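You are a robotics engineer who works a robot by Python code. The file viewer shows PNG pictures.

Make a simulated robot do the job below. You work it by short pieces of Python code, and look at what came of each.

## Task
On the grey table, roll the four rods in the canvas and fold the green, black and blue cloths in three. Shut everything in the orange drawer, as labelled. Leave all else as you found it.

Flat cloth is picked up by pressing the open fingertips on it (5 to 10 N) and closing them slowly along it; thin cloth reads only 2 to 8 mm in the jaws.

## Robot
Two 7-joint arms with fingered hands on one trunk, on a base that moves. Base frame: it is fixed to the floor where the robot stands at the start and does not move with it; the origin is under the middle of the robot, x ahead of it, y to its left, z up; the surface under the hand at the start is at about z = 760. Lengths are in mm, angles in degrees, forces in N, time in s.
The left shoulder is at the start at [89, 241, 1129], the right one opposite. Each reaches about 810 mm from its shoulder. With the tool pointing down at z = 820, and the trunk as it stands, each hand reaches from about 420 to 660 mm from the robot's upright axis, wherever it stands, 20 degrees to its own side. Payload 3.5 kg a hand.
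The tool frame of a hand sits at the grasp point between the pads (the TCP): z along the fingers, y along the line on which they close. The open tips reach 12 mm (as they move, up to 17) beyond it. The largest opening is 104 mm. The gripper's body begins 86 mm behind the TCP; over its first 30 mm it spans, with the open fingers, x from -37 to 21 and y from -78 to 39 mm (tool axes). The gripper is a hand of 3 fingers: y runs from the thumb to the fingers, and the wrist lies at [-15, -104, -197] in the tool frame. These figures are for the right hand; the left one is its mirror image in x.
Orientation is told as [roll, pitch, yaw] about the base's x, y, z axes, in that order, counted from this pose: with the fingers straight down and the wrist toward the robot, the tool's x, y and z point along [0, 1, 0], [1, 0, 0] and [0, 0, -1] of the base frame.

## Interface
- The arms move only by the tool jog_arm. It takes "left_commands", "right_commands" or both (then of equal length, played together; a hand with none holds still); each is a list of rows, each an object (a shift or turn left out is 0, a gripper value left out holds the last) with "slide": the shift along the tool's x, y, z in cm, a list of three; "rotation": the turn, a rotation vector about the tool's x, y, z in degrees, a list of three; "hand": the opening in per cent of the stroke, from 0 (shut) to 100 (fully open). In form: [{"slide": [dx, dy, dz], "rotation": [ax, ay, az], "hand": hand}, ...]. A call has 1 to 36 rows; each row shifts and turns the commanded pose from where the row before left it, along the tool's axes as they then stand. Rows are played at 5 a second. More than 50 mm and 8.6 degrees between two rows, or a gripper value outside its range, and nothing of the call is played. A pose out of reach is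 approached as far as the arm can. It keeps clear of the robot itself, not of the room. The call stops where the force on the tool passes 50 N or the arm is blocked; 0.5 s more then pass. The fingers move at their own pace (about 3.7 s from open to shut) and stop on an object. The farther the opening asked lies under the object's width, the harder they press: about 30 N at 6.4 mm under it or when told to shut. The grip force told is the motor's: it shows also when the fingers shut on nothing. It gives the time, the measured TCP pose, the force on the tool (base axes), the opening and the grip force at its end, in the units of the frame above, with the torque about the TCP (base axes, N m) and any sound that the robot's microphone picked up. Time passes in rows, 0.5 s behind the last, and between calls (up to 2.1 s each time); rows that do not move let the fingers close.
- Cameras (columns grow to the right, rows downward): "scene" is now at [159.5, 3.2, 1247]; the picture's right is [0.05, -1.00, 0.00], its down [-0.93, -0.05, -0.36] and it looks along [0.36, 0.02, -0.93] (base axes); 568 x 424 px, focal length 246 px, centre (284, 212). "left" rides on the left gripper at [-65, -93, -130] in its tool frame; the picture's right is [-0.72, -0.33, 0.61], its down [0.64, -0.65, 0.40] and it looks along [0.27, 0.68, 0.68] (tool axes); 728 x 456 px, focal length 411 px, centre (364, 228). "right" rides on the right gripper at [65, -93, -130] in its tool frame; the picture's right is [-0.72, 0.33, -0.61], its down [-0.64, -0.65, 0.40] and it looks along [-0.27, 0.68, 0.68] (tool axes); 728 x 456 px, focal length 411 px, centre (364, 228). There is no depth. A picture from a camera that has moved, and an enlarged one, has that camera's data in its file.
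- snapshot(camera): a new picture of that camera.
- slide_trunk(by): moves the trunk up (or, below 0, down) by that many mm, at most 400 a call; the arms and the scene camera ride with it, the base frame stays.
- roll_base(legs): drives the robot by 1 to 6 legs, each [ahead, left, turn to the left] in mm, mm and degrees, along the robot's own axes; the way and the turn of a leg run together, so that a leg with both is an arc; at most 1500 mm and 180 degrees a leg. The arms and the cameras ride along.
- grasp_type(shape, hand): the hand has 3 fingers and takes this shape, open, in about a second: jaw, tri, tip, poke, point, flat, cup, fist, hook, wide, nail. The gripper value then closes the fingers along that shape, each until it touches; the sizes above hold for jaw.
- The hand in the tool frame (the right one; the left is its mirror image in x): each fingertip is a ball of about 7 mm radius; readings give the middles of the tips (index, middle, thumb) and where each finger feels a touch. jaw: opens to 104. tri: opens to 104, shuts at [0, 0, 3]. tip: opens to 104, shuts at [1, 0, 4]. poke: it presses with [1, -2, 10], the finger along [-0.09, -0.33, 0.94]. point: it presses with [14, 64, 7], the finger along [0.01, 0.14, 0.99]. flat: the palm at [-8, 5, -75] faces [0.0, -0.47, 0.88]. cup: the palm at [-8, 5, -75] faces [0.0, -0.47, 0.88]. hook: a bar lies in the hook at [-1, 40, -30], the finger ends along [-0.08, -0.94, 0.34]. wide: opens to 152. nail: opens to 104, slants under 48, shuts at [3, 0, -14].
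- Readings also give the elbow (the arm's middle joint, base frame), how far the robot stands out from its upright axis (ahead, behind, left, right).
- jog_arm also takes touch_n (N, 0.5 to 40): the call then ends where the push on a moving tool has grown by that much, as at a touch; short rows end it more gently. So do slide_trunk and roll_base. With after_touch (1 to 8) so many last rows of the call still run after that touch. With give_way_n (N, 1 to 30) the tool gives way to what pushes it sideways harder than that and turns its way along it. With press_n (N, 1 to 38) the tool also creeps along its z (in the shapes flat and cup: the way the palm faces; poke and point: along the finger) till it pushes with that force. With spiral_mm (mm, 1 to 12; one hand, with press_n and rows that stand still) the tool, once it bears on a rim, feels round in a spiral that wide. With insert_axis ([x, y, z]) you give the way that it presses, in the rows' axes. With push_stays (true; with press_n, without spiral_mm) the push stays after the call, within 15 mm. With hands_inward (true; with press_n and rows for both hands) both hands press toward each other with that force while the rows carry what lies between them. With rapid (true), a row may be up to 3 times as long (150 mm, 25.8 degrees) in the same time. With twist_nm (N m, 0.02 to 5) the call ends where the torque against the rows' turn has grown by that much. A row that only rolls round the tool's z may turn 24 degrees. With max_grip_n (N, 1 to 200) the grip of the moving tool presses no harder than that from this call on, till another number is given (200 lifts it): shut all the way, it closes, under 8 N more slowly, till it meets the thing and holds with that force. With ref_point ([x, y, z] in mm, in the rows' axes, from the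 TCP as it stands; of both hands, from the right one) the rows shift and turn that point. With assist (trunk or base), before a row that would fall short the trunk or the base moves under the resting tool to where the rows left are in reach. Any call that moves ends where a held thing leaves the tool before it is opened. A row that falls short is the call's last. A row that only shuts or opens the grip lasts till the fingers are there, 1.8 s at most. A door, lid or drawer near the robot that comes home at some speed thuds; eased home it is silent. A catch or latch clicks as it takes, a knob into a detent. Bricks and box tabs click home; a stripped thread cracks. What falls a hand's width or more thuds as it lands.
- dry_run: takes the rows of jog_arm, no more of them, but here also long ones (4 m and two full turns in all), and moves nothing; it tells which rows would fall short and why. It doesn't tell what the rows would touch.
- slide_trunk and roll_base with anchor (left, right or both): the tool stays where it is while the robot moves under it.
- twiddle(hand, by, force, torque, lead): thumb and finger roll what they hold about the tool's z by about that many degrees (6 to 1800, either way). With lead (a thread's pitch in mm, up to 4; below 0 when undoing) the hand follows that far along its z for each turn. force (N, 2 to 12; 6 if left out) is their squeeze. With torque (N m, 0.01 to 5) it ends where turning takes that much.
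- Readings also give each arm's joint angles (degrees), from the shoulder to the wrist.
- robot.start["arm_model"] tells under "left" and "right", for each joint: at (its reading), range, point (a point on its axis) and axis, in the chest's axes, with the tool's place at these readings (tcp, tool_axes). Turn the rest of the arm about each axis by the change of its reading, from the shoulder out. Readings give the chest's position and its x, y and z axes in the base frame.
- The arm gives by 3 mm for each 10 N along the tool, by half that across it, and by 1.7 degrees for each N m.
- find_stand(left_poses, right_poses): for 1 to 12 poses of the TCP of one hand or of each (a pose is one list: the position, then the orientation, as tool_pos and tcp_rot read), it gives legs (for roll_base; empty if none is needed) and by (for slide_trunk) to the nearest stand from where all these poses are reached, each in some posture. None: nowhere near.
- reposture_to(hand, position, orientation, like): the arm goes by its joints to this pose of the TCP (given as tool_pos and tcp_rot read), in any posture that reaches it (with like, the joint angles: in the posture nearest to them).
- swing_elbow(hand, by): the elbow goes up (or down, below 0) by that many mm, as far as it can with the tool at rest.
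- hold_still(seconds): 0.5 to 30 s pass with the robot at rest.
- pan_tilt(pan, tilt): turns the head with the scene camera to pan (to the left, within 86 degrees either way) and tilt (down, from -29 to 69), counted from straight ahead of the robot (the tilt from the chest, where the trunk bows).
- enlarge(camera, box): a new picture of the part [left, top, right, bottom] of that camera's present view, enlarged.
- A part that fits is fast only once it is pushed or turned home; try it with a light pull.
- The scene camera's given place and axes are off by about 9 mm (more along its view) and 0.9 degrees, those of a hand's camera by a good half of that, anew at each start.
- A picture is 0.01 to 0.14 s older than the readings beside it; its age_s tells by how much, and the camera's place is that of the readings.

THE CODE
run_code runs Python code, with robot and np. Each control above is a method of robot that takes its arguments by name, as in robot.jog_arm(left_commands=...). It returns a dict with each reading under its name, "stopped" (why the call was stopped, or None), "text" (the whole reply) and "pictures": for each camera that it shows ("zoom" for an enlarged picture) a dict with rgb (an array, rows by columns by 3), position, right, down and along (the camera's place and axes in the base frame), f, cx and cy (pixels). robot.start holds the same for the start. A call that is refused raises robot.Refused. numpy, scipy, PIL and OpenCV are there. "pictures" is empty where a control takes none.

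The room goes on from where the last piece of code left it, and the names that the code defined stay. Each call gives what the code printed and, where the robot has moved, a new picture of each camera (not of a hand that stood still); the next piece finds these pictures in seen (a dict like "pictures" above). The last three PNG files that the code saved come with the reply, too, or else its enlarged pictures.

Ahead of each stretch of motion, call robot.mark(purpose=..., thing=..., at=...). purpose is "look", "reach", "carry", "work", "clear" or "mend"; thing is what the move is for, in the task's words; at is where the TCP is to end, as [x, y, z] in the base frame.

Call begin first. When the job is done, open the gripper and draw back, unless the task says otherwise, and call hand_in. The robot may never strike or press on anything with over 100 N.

Request:
begin()

```text
The code runs in /workdir/runs/start0.
t: 0.0
left_tool_pos: [539.3, 240.5, 849.9]
left_tcp_rot: [0.0, 0.0, 0.0]
left_ft_force: [0.0, 0.0, 0.0]
left_wrist_torque: [0.0, 0.0, 0.0]
left_width: 103.5
left_grip_force: 0.1
left_shape: jaw
left_fingertips: [[-6.4, 58.5, 3.3], [11.3, 58.8, 3.7], [0.1, -58.7, 2.4]]
left_joint angles: [44.2, 40.9, -32.7, 116.2, 30.9, -88.0, 41.0]
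left_elbow: [239.0, 426.0, 943.0]
right_tool_pos: [446.2, -156.3, 881.7]
right_tcp_rot: [0.0, 0.1, 0.0]
right_ft_force: [0.0, 0.0, 0.0]
right_wrist_torque: [0.0, 0.0, 0.0]
right_width: 103.5
right_grip_force: 0.0
right_shape: jaw
right_fingertips: [[5.2, 58.4, 3.2], [-11.0, 60.0, 4.4], [0.1, -58.5, 2.6]]
right_joint angles: [62.9, 43.9, -60.8, 137.0, -145.8, 101.3, -107.4]
right_elbow: [282.0, -432.0, 995.0]
trunk travel left (down, up): [-227.0, 527.0]
robot x, y, heading: [-0.8, -0.2, -0.2]
stands out: [620.0, 240.0, 500.0, 500.0]
chest position: [69.6, 0.0, 1133.1]
chest axes: [[0.9812, 0.0, -0.1932], [0.0, 1.0, 0.0], [0.1932, 0.0, 0.9812]]
head pan, tilt: [3.1, 69.2]
at 0 s; pictures: scene, right, left
```

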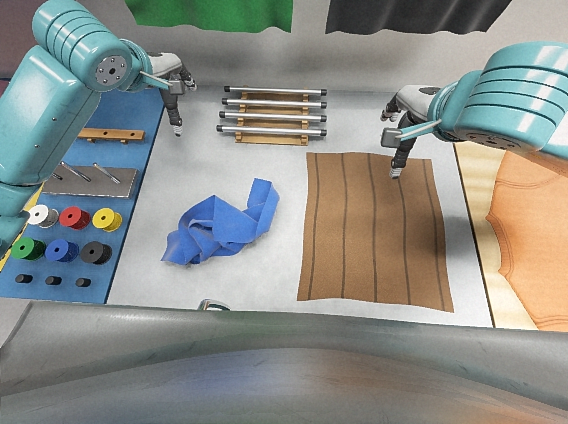

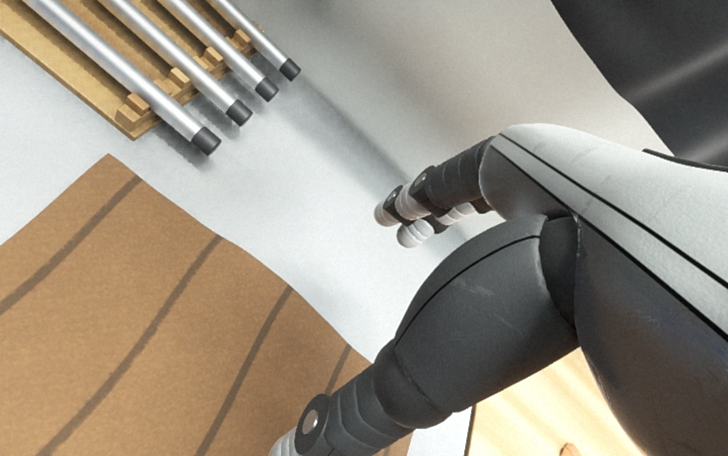

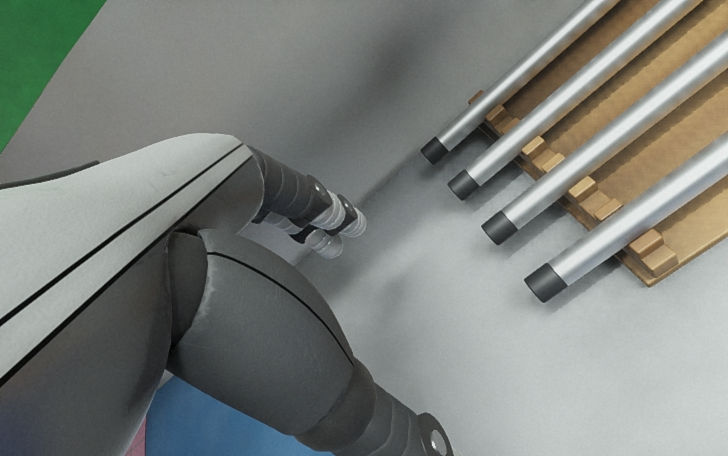

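```python
import json
print(robot.start.keys())
for k,v in robot.start.items():
    if k not in('pictures','text'): print(k, v)
p=robot.start['pictures']['scene']
print({k:v for k,v in p.items() if k!='rgb'})
from PIL import Image
def save(img,name,scale=1):
    im=Image.fromarray(np.asarray(img).astype(np.uint8))
    if scale!=1: im=im.resize((int(im.width*scale),int(im.height*scale)),Image.LANCZOS)
    im.save(name)
r=robot.enlarge(camera='scene',box=[120,60,480,330])
print(r['text'])
```

```text
dict_keys(['stopped', 'text', 't', 'left_tool_pos', 'left_tcp_rot', 'left_ft_force', 'left_wrist_torque', 'left_width', 'left_grip_force', 'left_shape', 'left_fingertips', 'left_joint angles', 'left_elbow', 'right_tool_pos', 'right_tcp_rot', 'right_ft_force', 'right_wrist_torque', 'right_width', 'right_grip_force', 'right_shape', 'right_fingertips', 'right_joint angles', 'right_elbow', 'trunk travel left (down, up)', 'robot x, y, heading', 'stands out', 'chest position', 'chest axes', 'head pan, tilt', 'pictures', 'arm_model'])
stopped None
t 0.0
left_tool_pos [539.3, 240.5, 849.9]
left_tcp_rot [0.0, 0.0, 0.0]
left_ft_force [0.0, 0.0, 0.0]
left_wrist_torque [0.0, 0.0, 0.0]
left_width 103.5
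left_grip_force 0.1
left_shape jaw
left_fingertips [[-6.4, 58.5, 3.3], [11.3, 58.8, 3.7], [0.1, -58.7, 2.4]]
left_joint angles [44.2, 40.9, -32.7, 116.2, 30.9, -88.0, 41.0]
left_elbow [239.0, 426.0, 943.0]
right_tool_pos [446.2, -156.3, 881.7]
right_tcp_rot [0.0, 0.1, 0.0]
right_ft_force [0.0, 0.0, 0.0]
right_wrist_torque [0.0, 0.0, 0.0]
right_width 103.5
right_grip_force 0.0
right_shape jaw
right_fingertips [[5.2, 58.4, 3.2], [-11.0, 60.0, 4.4], [0.1, -58.5, 2.6]]
right_joint angles [62.9, 43.9, -60.8, 137.0, -145.8, 101.3, -107.4]
right_elbow [282.0, -432.0, 995.0]
trunk travel left (down, up) [-227.0, 527.0]
robot x, y, heading [-0.8, -0.2, -0.2]
stands out [620.0, 240.0, 500.0, 500.0]
chest position [69.6, 0.0, 1133.1]
chest axes [[0.9812, 0.0, -0.1932], [0.0, 1.0, 0.0], [0.1932, 0.0, 0.9812]]
head pan, tilt [3.1, 69.2]
arm_model {'left': {'at': [44.18, 40.89, -32.66, 116.22, 30.87, -88.03, 40.97], 'range': [[-66.0, 170.0], [-23.0, 147.0], [-147.0, 147.0], [2.0, 144.0], [-164.0, 164.0], [-115.0, 115.0], [-172.0, 172.0]], 'point': [[20.0, 173.5, 0.0], [20.0, 240.5, 0.0], [67.7, 299.7, -49.0], [203.3, 426.2, -153.9], [274.9, 379.6, -115.7], [375.2, 255.5, -13.7], [416.1, 255.5, -50.4]], 'axis': [[0.0, -1.0, 0.0], [0.7171, 0.0, 0.697], [-0.5269, -0.6546, 0.5421], [-0.0029, -0.6364, -0.7713], [-0.5297, 0.6552, -0.5386], [-0.4377, -0.7551, -0.4881], [-0.7443, -0.0002, 0.6678]], 'slides': [False, False, False, False, False, False, False], 'tcp': [515.6, 240.4, -187.1], 'tool_axes': [[-0.0002, 1.0, 0.0], [0.9813, 0.0002, 0.1925], [0.1925, 0.0001, -0.9813]]}, 'right': {'at': [62.95, 43.92, -60.8, 137.03, -145.82, 101.29, -107.37], 'range': [[-66.0, 170.0], [-23.0, 147.0], [-147.0, 147.0], [2.0, 144.0], [-164.0, 164.0], [-115.0, 115.0], [-172.0, 172.0]], 'point': [[20.0, -173.5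, 0.0], [20.0, -240.5, 0.0], [78.0, -303.3, -29.6], [235.4, -431.6, -94.2], [268.3, -348.6, -66.3], [277.7, -171.4, -0.4], [318.6, -171.4, -37.1]], 'axis': [[0.0, -1.0, 0.0], [-0.4548, 0.0, -0.8906], [0.6415, -0.6936, -0.3276], [0.0957, -0.3514, 0.9313], [0.0494, 0.9361, 0.3481], [-0.6377, 0.2979, -0.7104], [0.7441, 0.0, -0.668]], 'slides': [False, False, False, False, False, False, False], 'tcp': [418.1, -156.3, -173.9], 'tool_axes': [[-0.0004, 1.0, -0.0005], [0.9813, 0.0005, 0.1923], [0.1923, -0.0004, -0.9813]]}}
{'position': array([ 159.5,    3.2, 1247. ]), 'right': array([ 0.0538, -0.9986,  0.    ]), 'down': array([-0.9332, -0.0503, -0.3558]), 'along': array([ 0.3553,  0.0191, -0.9345]), 'f': 246.0, 'cx': 284.0, 'cy': 212.0, 'age_s': 0.018}
1.57 times; it has an f, cx and cy of its own
at 0 s; pictures: 002_zoom.png
```

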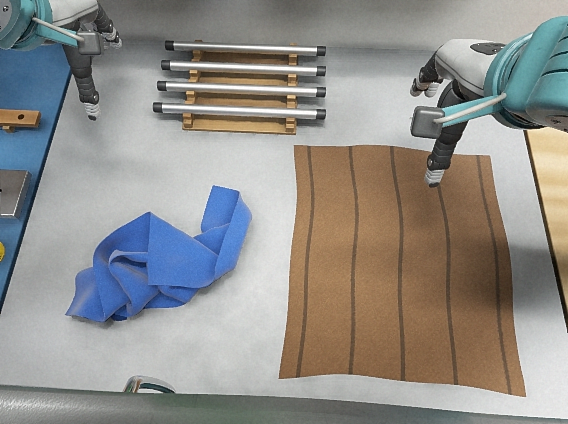

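```python
robot.mark(purpose='look',thing='green and black cloths, orange drawer',at=[446,-156,882])
P={}
P['s0']=robot.start['pictures']['scene']
r=robot.pan_tilt(pan=0,tilt=25)
print(r['text'])
P['s1']=r['pictures']['scene']
save(P['s1']['rgb'],'a.png',2)
```

```text
t: 1.5
left_tool_pos: [539.3, 240.5, 849.9]
left_tcp_rot: [0.0, 0.0, 0.0]
left_ft_force: [0.4, 0.1, -0.2]
left_wrist_torque: [-0.02, 0.04, -0.01]
left_width: 103.5
left_grip_force: 0.1
left_shape: jaw
left_fingertips: [[-6.4, 58.5, 3.3], [11.3, 58.8, 3.7], [0.1, -58.7, 2.4]]
left_joint angles: [44.2, 40.9, -32.7, 116.2, 30.9, -88.0, 41.0]
left_elbow: [239.0, 426.0, 943.0]
right_tool_pos: [446.2, -156.3, 881.7]
right_tcp_rot: [0.0, 0.1, 0.0]
right_ft_force: [-0.2, 0.3, 0.3]
right_wrist_torque: [-0.05, 0.0, -0.02]
right_width: 103.5
right_grip_force: 0.0
right_shape: jaw
right_fingertips: [[5.2, 58.4, 3.2], [-11.0, 60.0, 4.4], [0.1, -58.5, 2.6]]
right_joint angles: [62.9, 43.9, -60.8, 137.0, -145.8, 101.3, -107.4]
right_elbow: [282.0, -432.0, 995.0]
trunk travel left (down, up): [-227.0, 527.0]
robot x, y, heading: [-0.8, -0.2, -0.2]
stands out: [620.0, 240.0, 500.0, 500.0]
chest position: [69.6, 0.0, 1133.1]
chest axes: [[0.9812, 0.0, -0.1932], [0.0, 1.0, 0.0], [0.1932, 0.0, 0.9812]]
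head pan, tilt: [0.0, 25.0]
Traceback (most recent call last):
  File "code2", line 7, in <module>
    P['s1']=r['pictures']['scene']
            ~~~~~~~~~~~~~^^^^^^^^^
KeyError: 'scene'
at 2 s; pictures: scene
```

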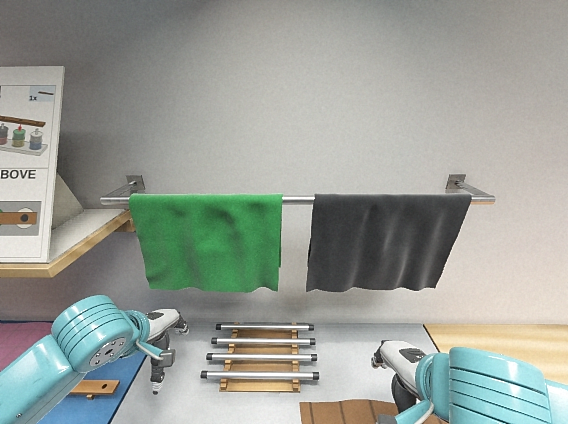

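```python
def snap(c='scene'):
    return robot.snapshot(camera=c)['pictures'][c]
P['s1']=snap()
r=robot.pan_tilt(pan=65,tilt=35)
P['s2']=snap()
r=robot.pan_tilt(pan=-65,tilt=35)
P['s3']=snap()
save(P['s2']['rgb'],'a.png',2)
save(P['s3']['rgb'],'b.png',2)
```

```text
at 6 s; pictures: scene, a.png, b.png
```

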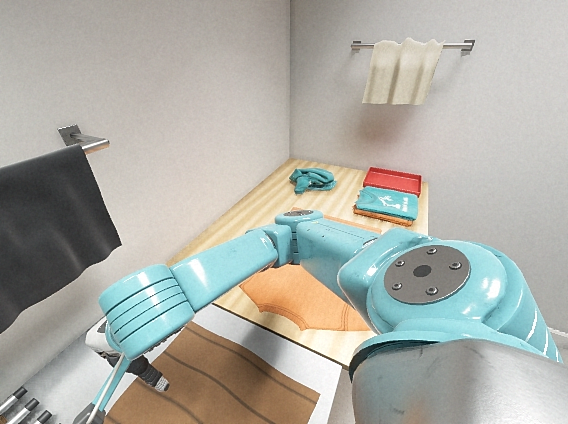

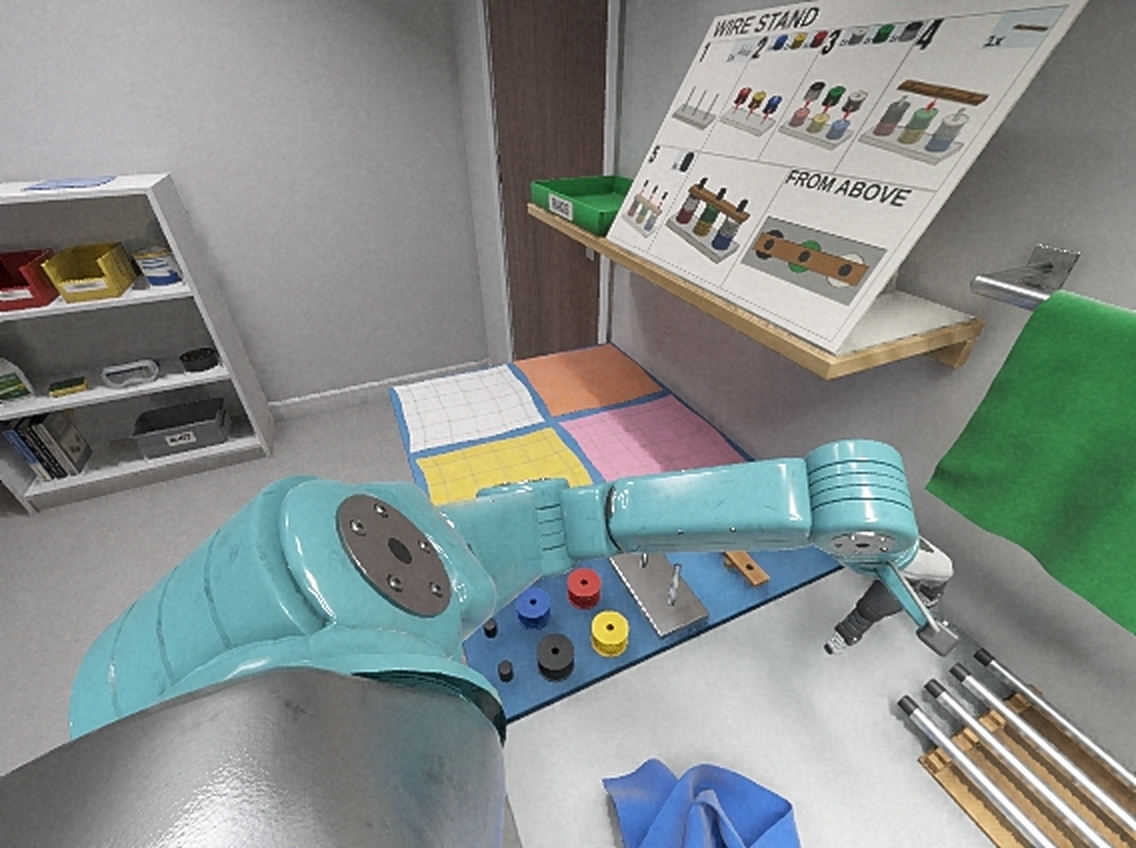

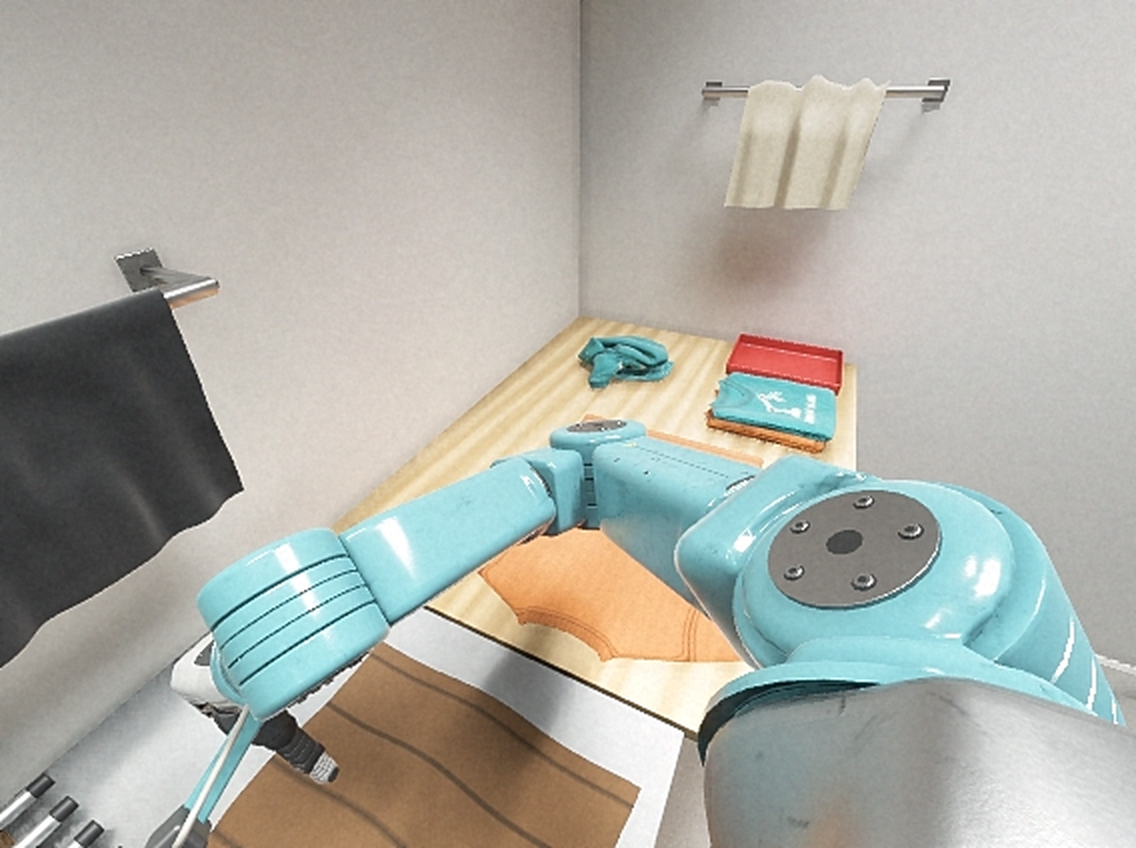

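```python
def ray(p,u,v):
    d=p['along']+(u-p['cx'])/p['f']*p['right']+(v-p['cy'])/p['f']*p['down']
    return np.array(p['position'],float),d/np.linalg.norm(d)
def hit(p,u,v,z=760,ax=2):
    o,d=ray(p,u,v); t=(z-o[ax])/d[ax]; return o+t*d
def proj(p,X):
    d=np.asarray(X,float)-p['position']; zz=d@p['along']
    return np.array([p['cx']+p['f']*(d@p['right'])/zz,p['cy']+p['f']*(d@p['down'])/zz])
def tri(*obs):
    A=np.zeros((3,3));b=np.zeros(3)
    for p,u,v in obs:
        o,d=ray(p,u,v);M=np.eye(3)-np.outer(d,d);A+=M;b+=M@o
    X=np.linalg.solve(A,b)
    return X,[np.round(proj(p,X)-[u,v],1) for p,u,v in obs]
np.set_printoptions(precision=1,suppress=True,linewidth=160)
s0=P['s0']
for n,(u,v) in dict(cFL=(307,152),cFR=(431,159),cNL=(297,300),cNR=(454,312),tabL_far=(163,112),tabL_near=(106,303),tabR_far=(455,145),tabR_near=(495,328),wall=(250,90),handle=(213,303),blue1=(163,260),blue2=(255,178),blue3=(280,195)).items():
    print(n,hit(s0,u,v))
print('front right corner',hit(P['s3'],683/2,737/2),hit(P['s3'],655/2,848/2))
print('front left',hit(P['s2'],507/2,722/2),hit(P['s2'],521/2,846/2))
for k in P: print(k,P[k]['position'])
save(s0['rgb'][270:340,170:260],'a.png',8)
```

```text
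cFL [497.3 -32.4 760. ]
cFR [ 493.6 -318.6  760. ]
cNL [170.7 -20.5 760. ]
cNR [ 165.4 -308.8  760. ]
tabL_far [596.1 330.4 760. ]
tabL_near [146.3 333.5 760. ]
tabR_far [ 535.6 -381.3  760. ]
tabR_near [ 142.4 -377.3  760. ]
wall [680.3 120.2 760. ]
handle [157.  135.1 760. ]
blue1 [230.7 246.  760. ]
blue2 [422.4  82.3 760. ]
blue3 [383.7  24.  760. ]
front right corner [ 131.8 -339.9  760. ] [ 131.9 -244.5  760. ]
front left [184.8 330.3 760. ] [163.  231.3 760. ]
s0 [ 159.5    3.2 1247. ]
s1 [ 203.4    0.1 1313.4]
s2 [ 141.2   89.3 1295.8]
s3 [ 141.3  -89.4 1295.8]
at 6 s; pictures: a.png
```

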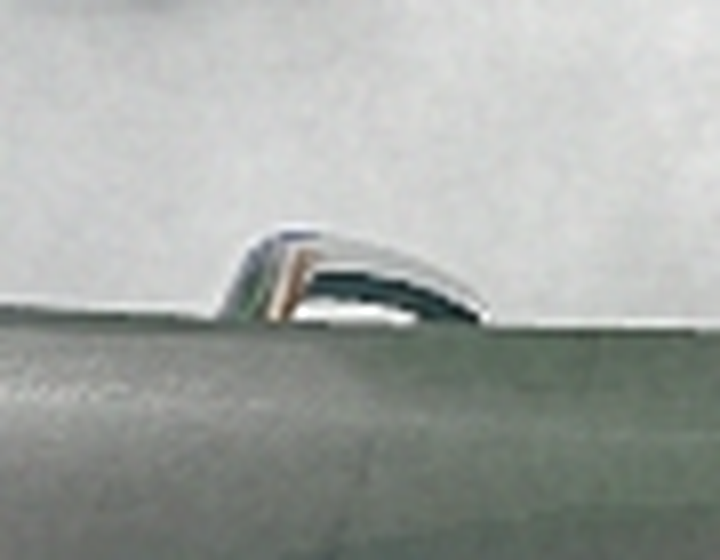

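```python
r=robot.pan_tilt(pan=-86,tilt=18)
P['s4']=snap()
r=robot.pan_tilt(pan=86,tilt=18)
P['s5']=snap()
save(P['s4']['rgb'],'a.png',2)
save(P['s5']['rgb'],'b.png',2)
```

```text
at 10 s; pictures: scene, a.png, b.png
```

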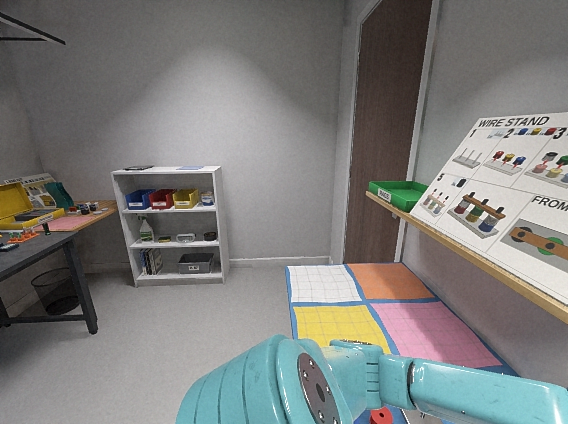

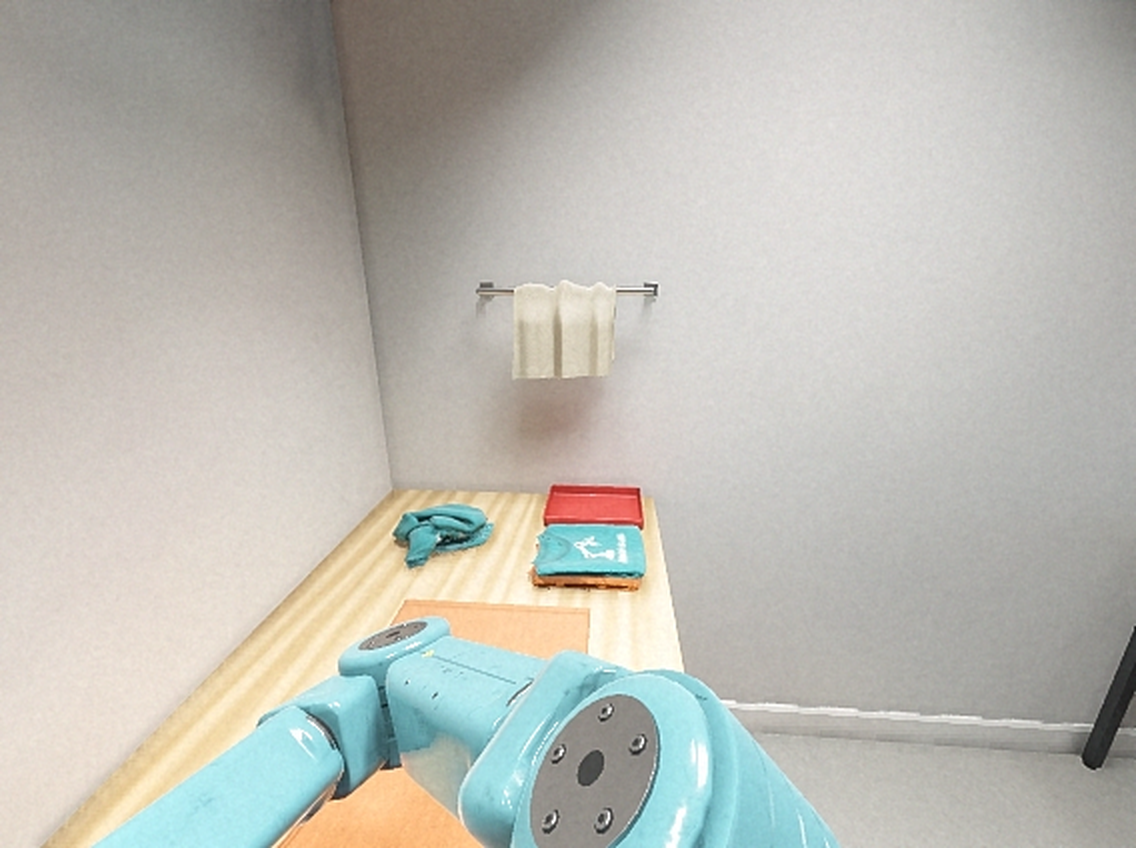

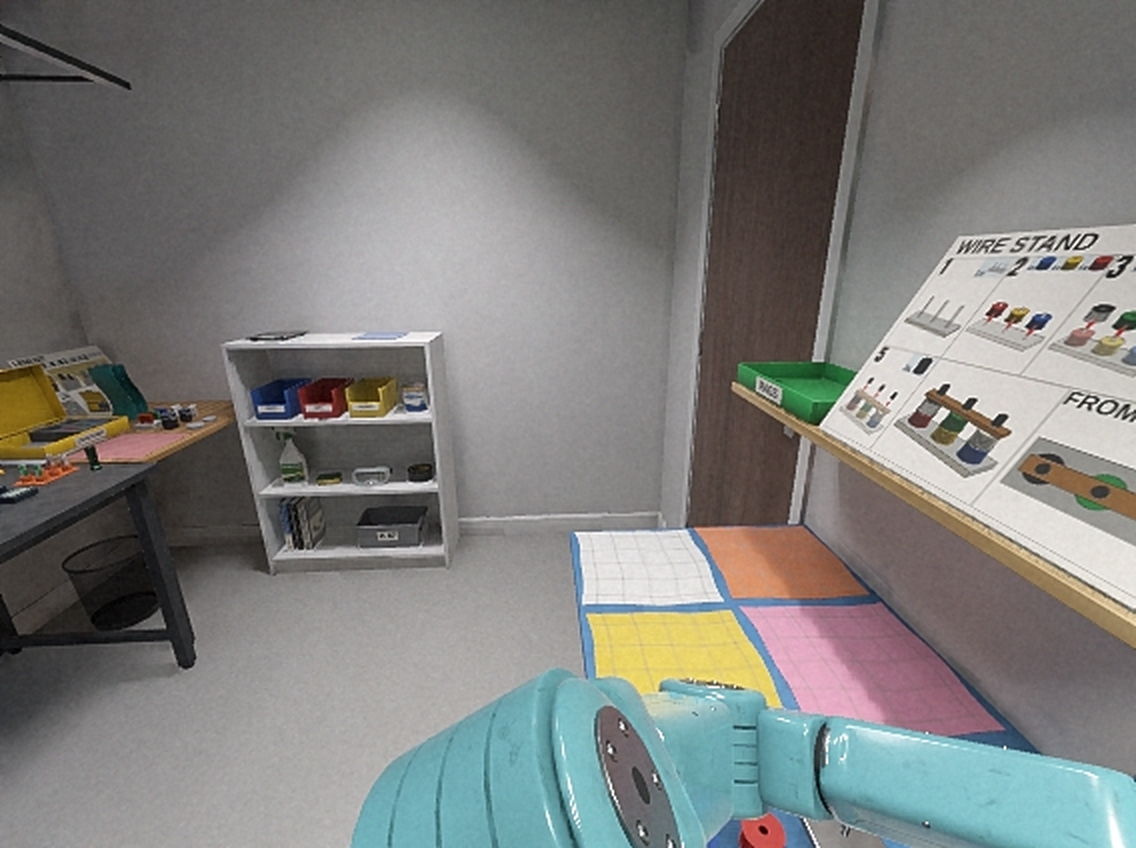

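```python
r=robot.pan_tilt(pan=0,tilt=45)
P['s6']=snap()
robot.mark(purpose='look',thing='orange drawer',at=[46,-156,882])
r=robot.roll_base(legs=[[-400,0,0]])
print(r['text'])
P['s7']=snap()
save(P['s6']['rgb'],'a.png',2)
save(P['s7']['rgb'],'b.png',2)
```

```text
t: 14.6
left_tool_pos: [143.1, 242.2, 849.5]
left_tcp_rot: [0.0, 0.1, 0.3]
left_ft_force: [0.1, 0.5, -0.3]
left_wrist_torque: [-0.05, 0.0, -0.03]
left_width: 103.5
left_grip_force: 0.0
left_shape: jaw
left_fingertips: [[-6.4, 58.5, 3.3], [11.3, 58.8, 3.7], [0.1, -58.7, 2.4]]
left_joint angles: [44.2, 40.9, -32.7, 116.2, 30.9, -88.0, 41.0]
left_elbow: [-158.0, 427.0, 943.0]
right_tool_pos: [51.9, -155.2, 881.4]
right_tcp_rot: [0.0, 0.1, 0.3]
right_ft_force: [0.2, -0.3, 0.0]
right_wrist_torque: [0.01, 0.0, 0.03]
right_width: 103.7
right_grip_force: 0.0
right_shape: jaw
right_fingertips: [[5.2, 58.4, 3.2], [-11.0, 60.0, 4.4], [0.1, -58.5, 2.6]]
right_joint angles: [62.9, 43.9, -60.8, 137.0, -145.8, 101.3, -107.4]
right_elbow: [-110.9, -431.0, 995.0]
trunk travel left (down, up): [-227.0, 527.0]
robot x, y, heading: [-393.2, -0.9, 0.3]
stands out: [620.0, 240.0, 500.0, 500.0]
chest position: [-325.3, -0.6, 1133.0]
chest axes: [[0.981, 0.0046, -0.1937], [-0.0047, 1.0, 0.0], [0.1937, 0.0009, 0.9811]]
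head pan, tilt: [0.1, 45.0]
at 15 s; pictures: scene, right, left, a.png, b.png
```

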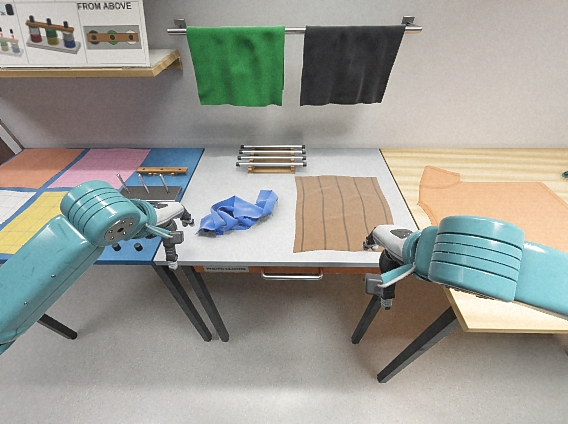

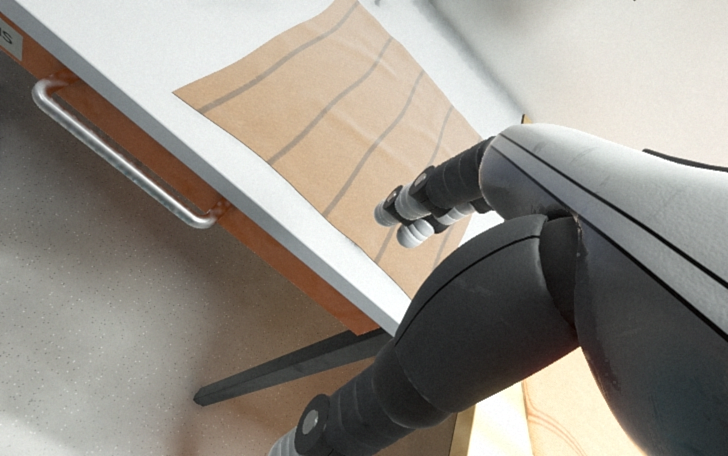

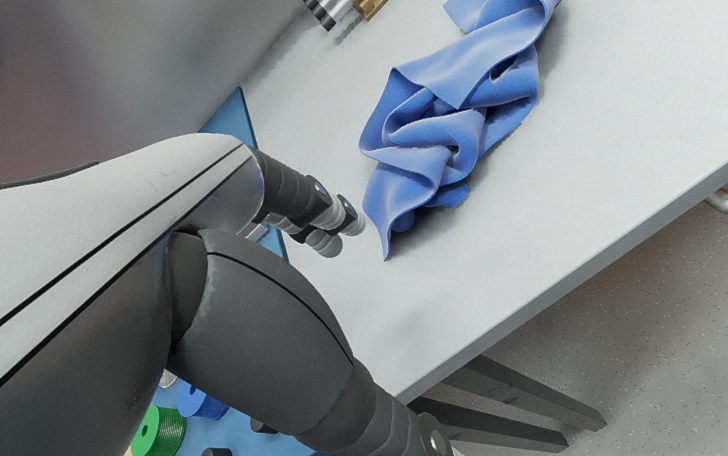

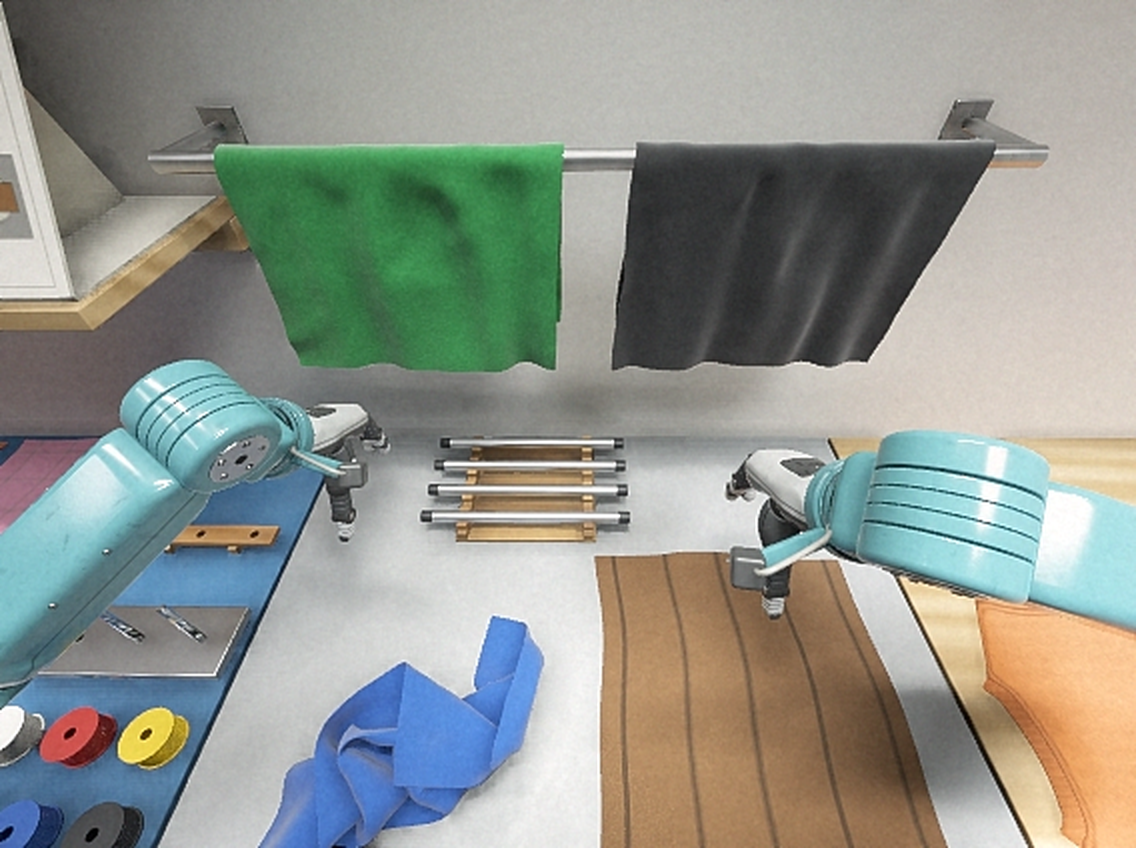

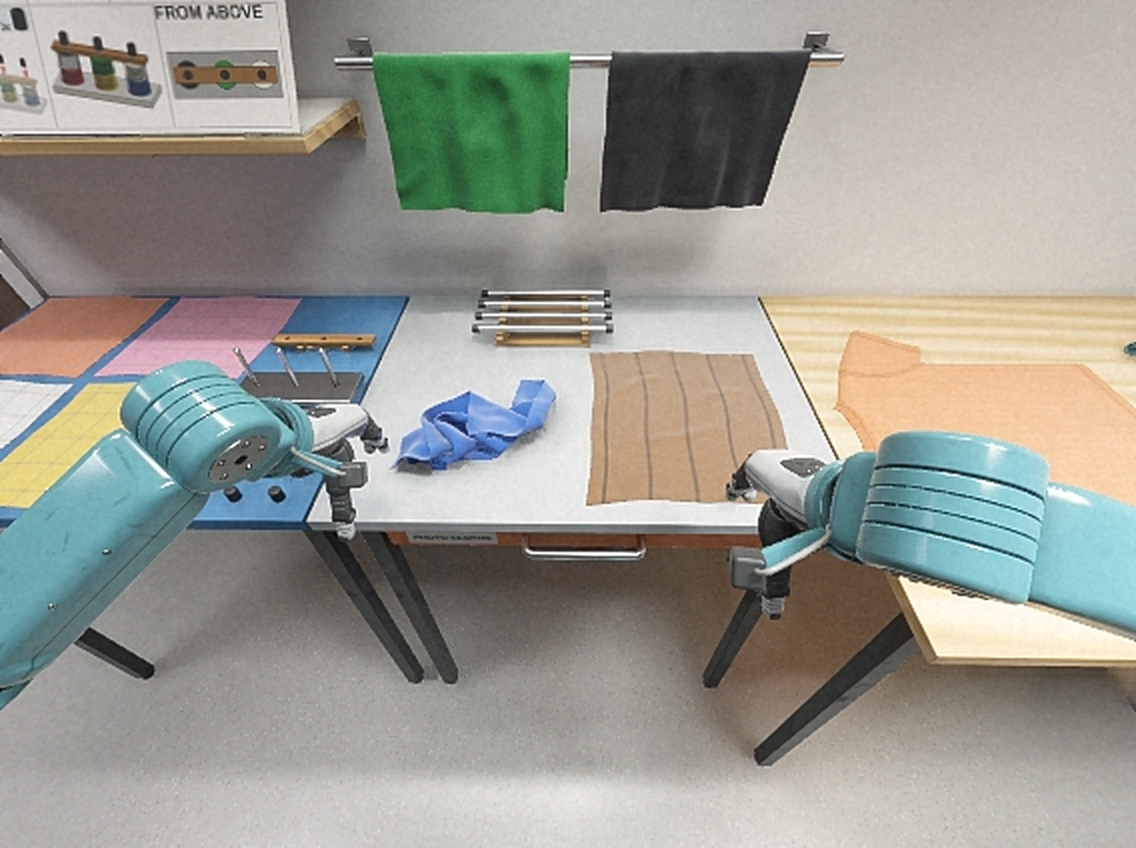

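```python
def zoom(box,c='scene'):
    return robot.enlarge(camera=c,box=box)['pictures']['zoom']
P['r7']=seen['right'];P['l7']=seen['left']
P['z7a']=zoom([190,240,290,300])
P['z7b']=zoom([225,130,325,190])
P['z7c']=zoom([185,170,295,250])
```

```text
at 15 s; pictures: 021_zoom.png, 022_zoom.png, 023_zoom.png
```

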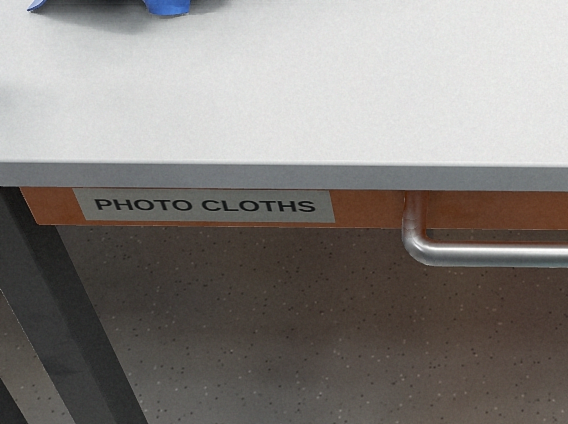

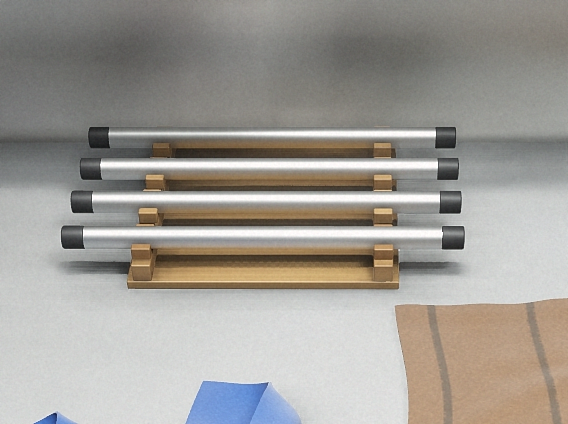

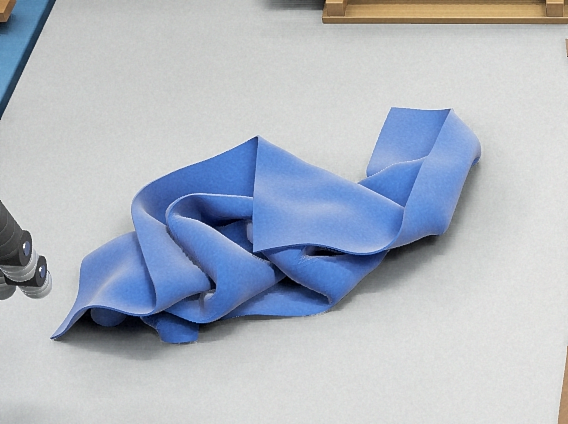

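```python
P['z7d']=zoom([245,245,345,300])
save(P['r7']['rgb'],'a.png',2)
s6,s7,r7,l7=P['s6'],P['s7'],P['r7'],P['l7']
print('canvas NL',tri((s0,297,300),(s7,586.5/2,505/2),(r7,173,92)))
print('canvas FL',tri((s0,307,152),(s7,590/2,352/2),(s6,595/2,556/2),(robot.start['pictures']['right'],108,153)))
print('rail L',tri((s6,150/2,160/2),(s7,336/2,62/2),(P['s1'],101,201)))
print('rail R',tri((s6,1047/2,155/2),(s7,844/2,58/2),(P['s1'],494,200)))
print('green BL',tri((s6,302/2,366/2),(s7,401/2,208/2),(P['s1'],149,288)))
print('green BR',tri((s6,555/2,369/2),(s7,564/2,211/2),(P['s1'],278,291)))
print('black BL',tri((s6,612/2,369/2),(s7,601/2,211/2),(P['s1'],306,291)))
print('black BR',tri((s6,867/2,361/2),(s7,764/2,205/2),(P['s1'],435,287)))
print('green TL',tri((s6,216/2,150/2),(s7,373/2,56/2),(P['s1'],130,197)))
print('green TR',tri((s6,562/2,150/2),(s7,569/2,56/2),(P['s1'],282,197)))
print('black TL',tri((s6,637/2,148/2),(s7,611/2,55/2),(P['s1'],315,197)))
print('black TR',tri((s6,994/2,148/2),(s7,810/2,54/2),(P['s1'],471,197)))
print('table FR',tri((s6,828/2,438/2),(s7,758/2,296/2),(P['s1'],423,324)))
print('table NL',hit(s7,307/2,521/2), 'table FL',hit(s7,410/2,296/2),'wood corner',hit(s7,932/2,660/2))
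print('shelf corner',tri((s6,92/2,322/2),(s7,306/2,146/2),(P['s1'],50,272)))
```

```text
canvas NL (array([166.4, -17.3, 774. ]), [array([-1.5,  2.2]), array([-1.5, -2.7]), array([ 4.5, 11.1])])
canvas FL (array([486.8, -29.3, 773.2]), [array([-0.9,  0.4]), array([-1.3, -2. ]), array([-0.6, -1.6]), array([ 1.7, 21.5])])
rail L (array([ 582.4,  306.8, 1159.1]), [array([1.3, 1.6]), array([0.3, 0.1]), array([-1.3, -1.3])])
rail R (array([ 585.5, -352.2, 1161.7]), [array([-0.3,  1.6]), array([-1. ,  0.9]), array([ 1.4, -2.3])])
green BL (array([578.5, 266.1, 973.4]), [array([-0. , -0.1]), array([0., 0.]), array([-0.1,  0.1])])
green BR (array([573.8,  12.1, 971.7]), [array([0.7, 0.6]), array([-0.4, -0.1]), array([ 0. , -0.5])])
black BL (array([574.8, -44.3, 971.1]), [array([0.5, 0.6]), array([-0.9,  0. ]), array([ 0.9, -0.6])])
black BR (array([ 581.2, -298.7,  976.7]), [array([0.6, 0.4]), array([-1. ,  0.5]), array([ 0.8, -1.1])])
green TL (array([ 584.9,  257.4, 1165.2]), [array([0.5, 1.5]), array([0.3, 0.1]), array([-0.7, -1.2])])
green TR (array([ 576.2,    3.9, 1167.7]), [array([0.6, 1.6]), array([-0.3, -0.4]), array([-0.1, -0.7])])
black TL (array([ 574.3,  -49.5, 1169. ]), [array([0.7, 2. ]), array([-0.4, -0.4]), array([-0.1, -1. ])])
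black TR (array([ 577.9, -304.6, 1168.5]), [array([-0.1,  1.6]), array([-0.4,  0.2]), array([ 0.4, -1.5])])
table FR (array([ 677.2, -374.6,  762.6]), [array([0.1, 0.6]), array([-0.4,  0.1]), array([ 0.4, -0.8])])
table NL [141.9 327.5 760. ] table FL [678.6 324.  760. ] wood corner [ -19.9 -366.   760. ]
shelf corner (array([ 487.2,  337.3, 1085.6]), [array([-0.6, -0.7]), array([0.4, 0.4]), array([-0.3,  0.1])])
at 15 s; pictures: a.png
```

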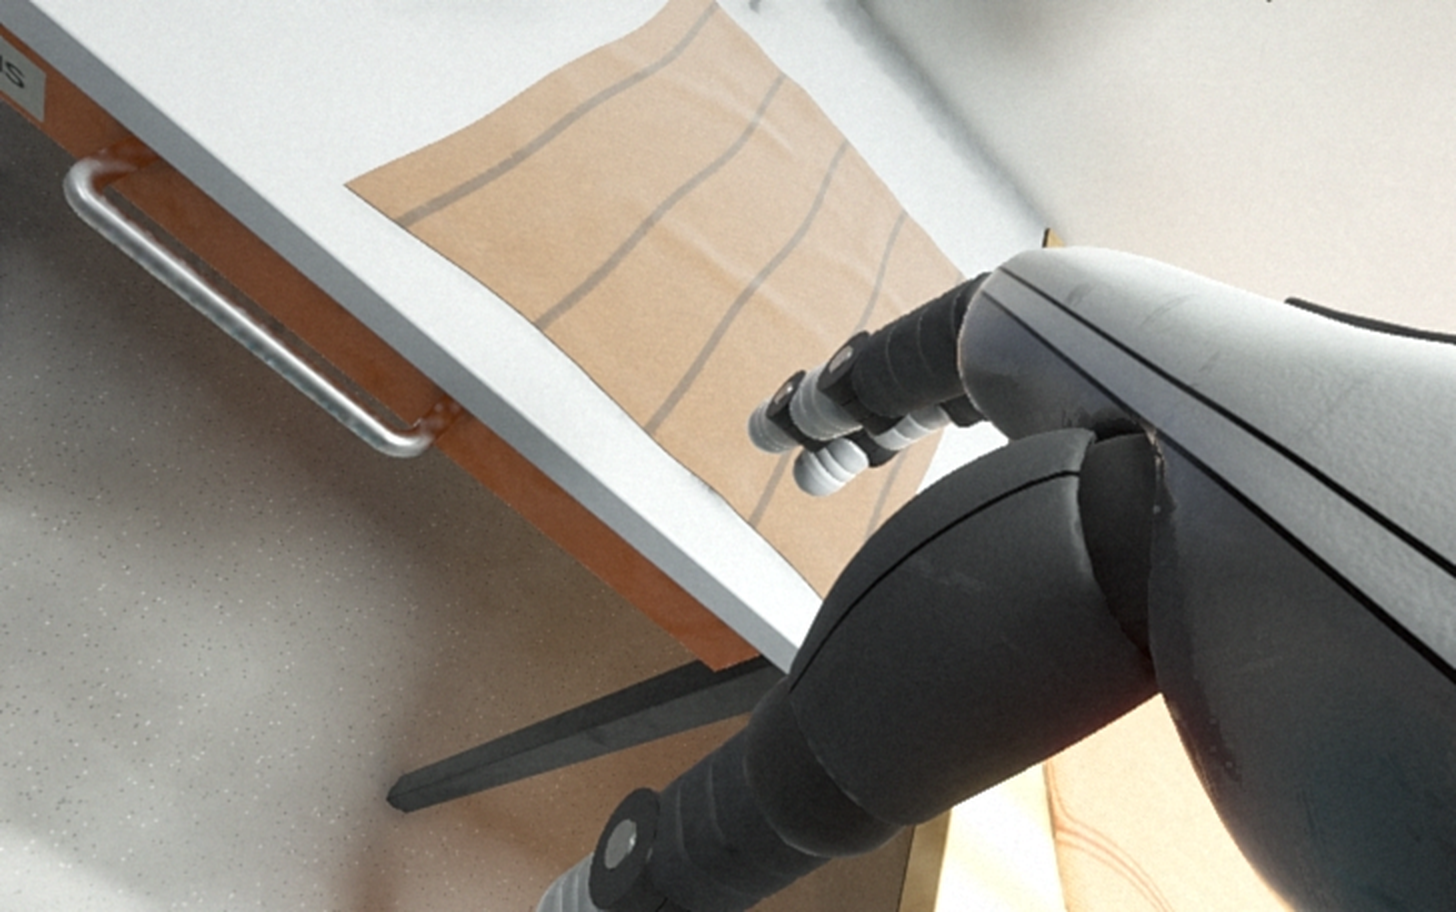

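```python
import cv2
from PIL import ImageDraw
P['r0']=robot.start['pictures']['right'];P['l0']=robot.start['pictures']['left']
def crop(p,box,name,scale=None,step=10,pts=None):
    l,t,r_,b=box
    im=Image.fromarray(np.asarray(p['rgb']).astype(np.uint8)).crop(box)
    if scale is None: scale=max(1,int(1200/max(r_-l,(b-t)*1.3)))
    im=im.resize((im.width*scale,im.height*scale),Image.BICUBIC)
    d=ImageDraw.Draw(im)
    for u in range((l//step+1)*step,r_,step):
        d.line([((u-l)*scale,0),((u-l)*scale,8)],fill=(255,0,0)); d.text(((u-l)*scale-8,9),str(u),fill=(255,0,0))
    for v in range((t//step+1)*step,b,step):
        d.line([(0,(v-t)*scale),(8,(v-t)*scale)],fill=(255,0,0)); d.text((10,(v-t)*scale-5),str(v),fill=(255,0,0))
    if pts is not None:
        for (u,v) in pts:
            x=(u-l)*scale;y=(v-t)*scale
            d.line([(x-6,y),(x+6,y)],fill=(255,0,255));d.line([(x,y-6),(x,y+6)],fill=(255,0,255))
    im.save(name); print(name,box,'scale',scale)
from scipy.spatial.transform import Rotation as Rot
R0=np.array([[0,1,0],[1,0,0],[0,0,-1.]]).T
def Rof(rpy): return Rot.from_euler('xyz',rpy,degrees=True).as_matrix()@R0
def rpyof(R): return Rot.from_matrix(R@R0.T).as_euler('xyz',degrees=True)
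def tips(r,h): 
    return np.array(r[h+'_tool_pos'])+np.array(r[h+'_fingertips'])@Rof(r[h+'_tcp_rot']).T
st=robot.start
T=np.vstack([tips(st,'left'),tips(st,'right')])
print(T)
print([proj(s0,x) for x in T])
crop(s0,(150,70,450,190),'a.png',pts=[proj(s0,x) for x in T])
crop(s6,(150,190,450,320),'b.png',pts=[proj(s6,x) for x in T])
print([proj(s6,x) for x in T])
for h,k in(('left','l0'),('right','r0')):
    print([proj(P[k],x) for x in tips(st,h)])
```

```text
[[ 597.8  234.1  846.6]
 [ 598.1  251.8  846.2]
 [ 480.6  240.6  847.5]
 [ 504.6 -151.1  878.4]
 [ 506.2 -167.3  877.2]
 [ 387.7 -156.2  879.2]]
[array([188.7,  83.9]), array([180.7,  83.7]), array([174.1, 127.3]), array([375.5, 114.9]), array([383.8, 115.1]), array([384. , 168.8])]
a.png (150, 70, 450, 190) scale 4
b.png (150, 190, 450, 320) scale 4
[array([187.3, 219.5]), array([180.1, 219.5]), array([168.3, 260.2]), array([357.7, 242. ]), array([365.3, 241.7]), array([375.1, 295.7])]
[array([344. , 213.2]), array([320.5, 235. ]), array([435. , 454.7])]
[array([386. , 214.8]), array([407. , 233.8]), array([292.9, 454.9])]
at 15 s; pictures: a.png, b.png
```

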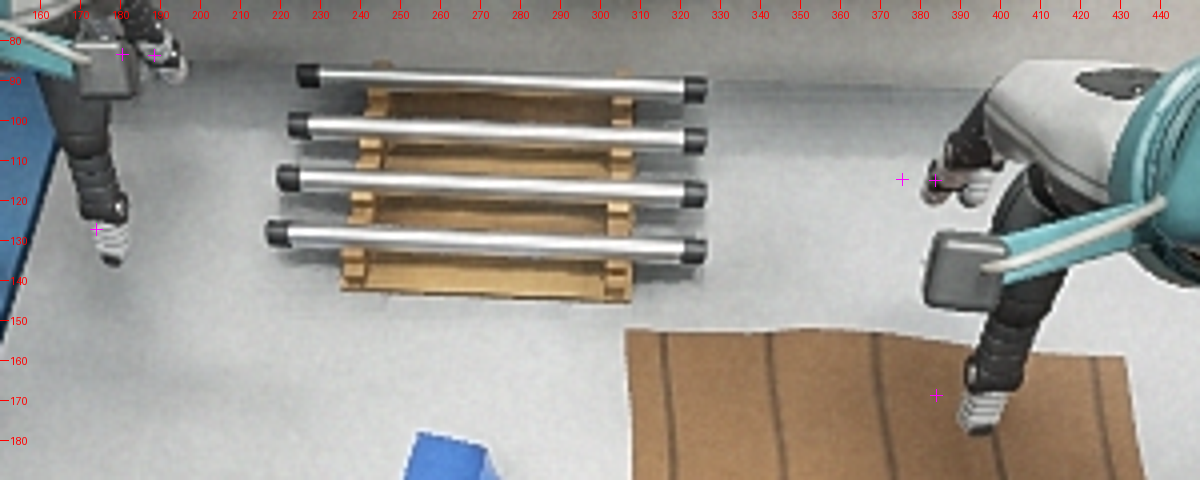

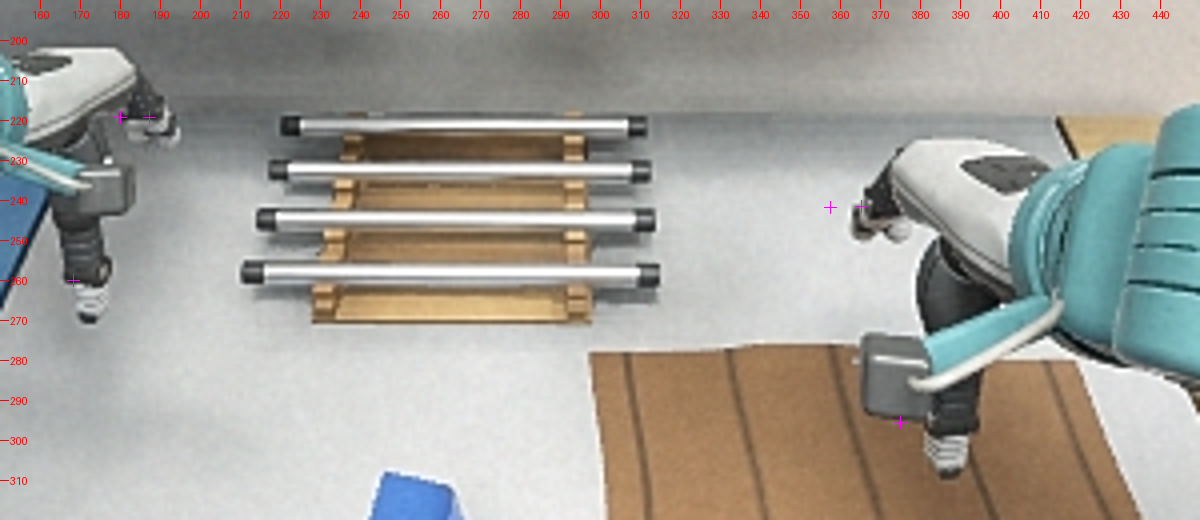

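```python
crop(P['r0'],(60,20,460,280),'a.png',scale=3,step=20,pts=[proj(P['r0'],x) for x in tips(st,'right')])
crop(P['l0'],(290,80,690,340),'b.png',scale=3,step=20,pts=[proj(P['l0'],x) for x in tips(st,'left')])
crop(P['s7'],(140,130,440,300),'c.png',scale=4,step=10)
```

```text
a.png (60, 20, 460, 280) scale 3
b.png (290, 80, 690, 340) scale 3
c.png (140, 130, 440, 300) scale 4
at 15 s; pictures: a.png, b.png, c.png
```

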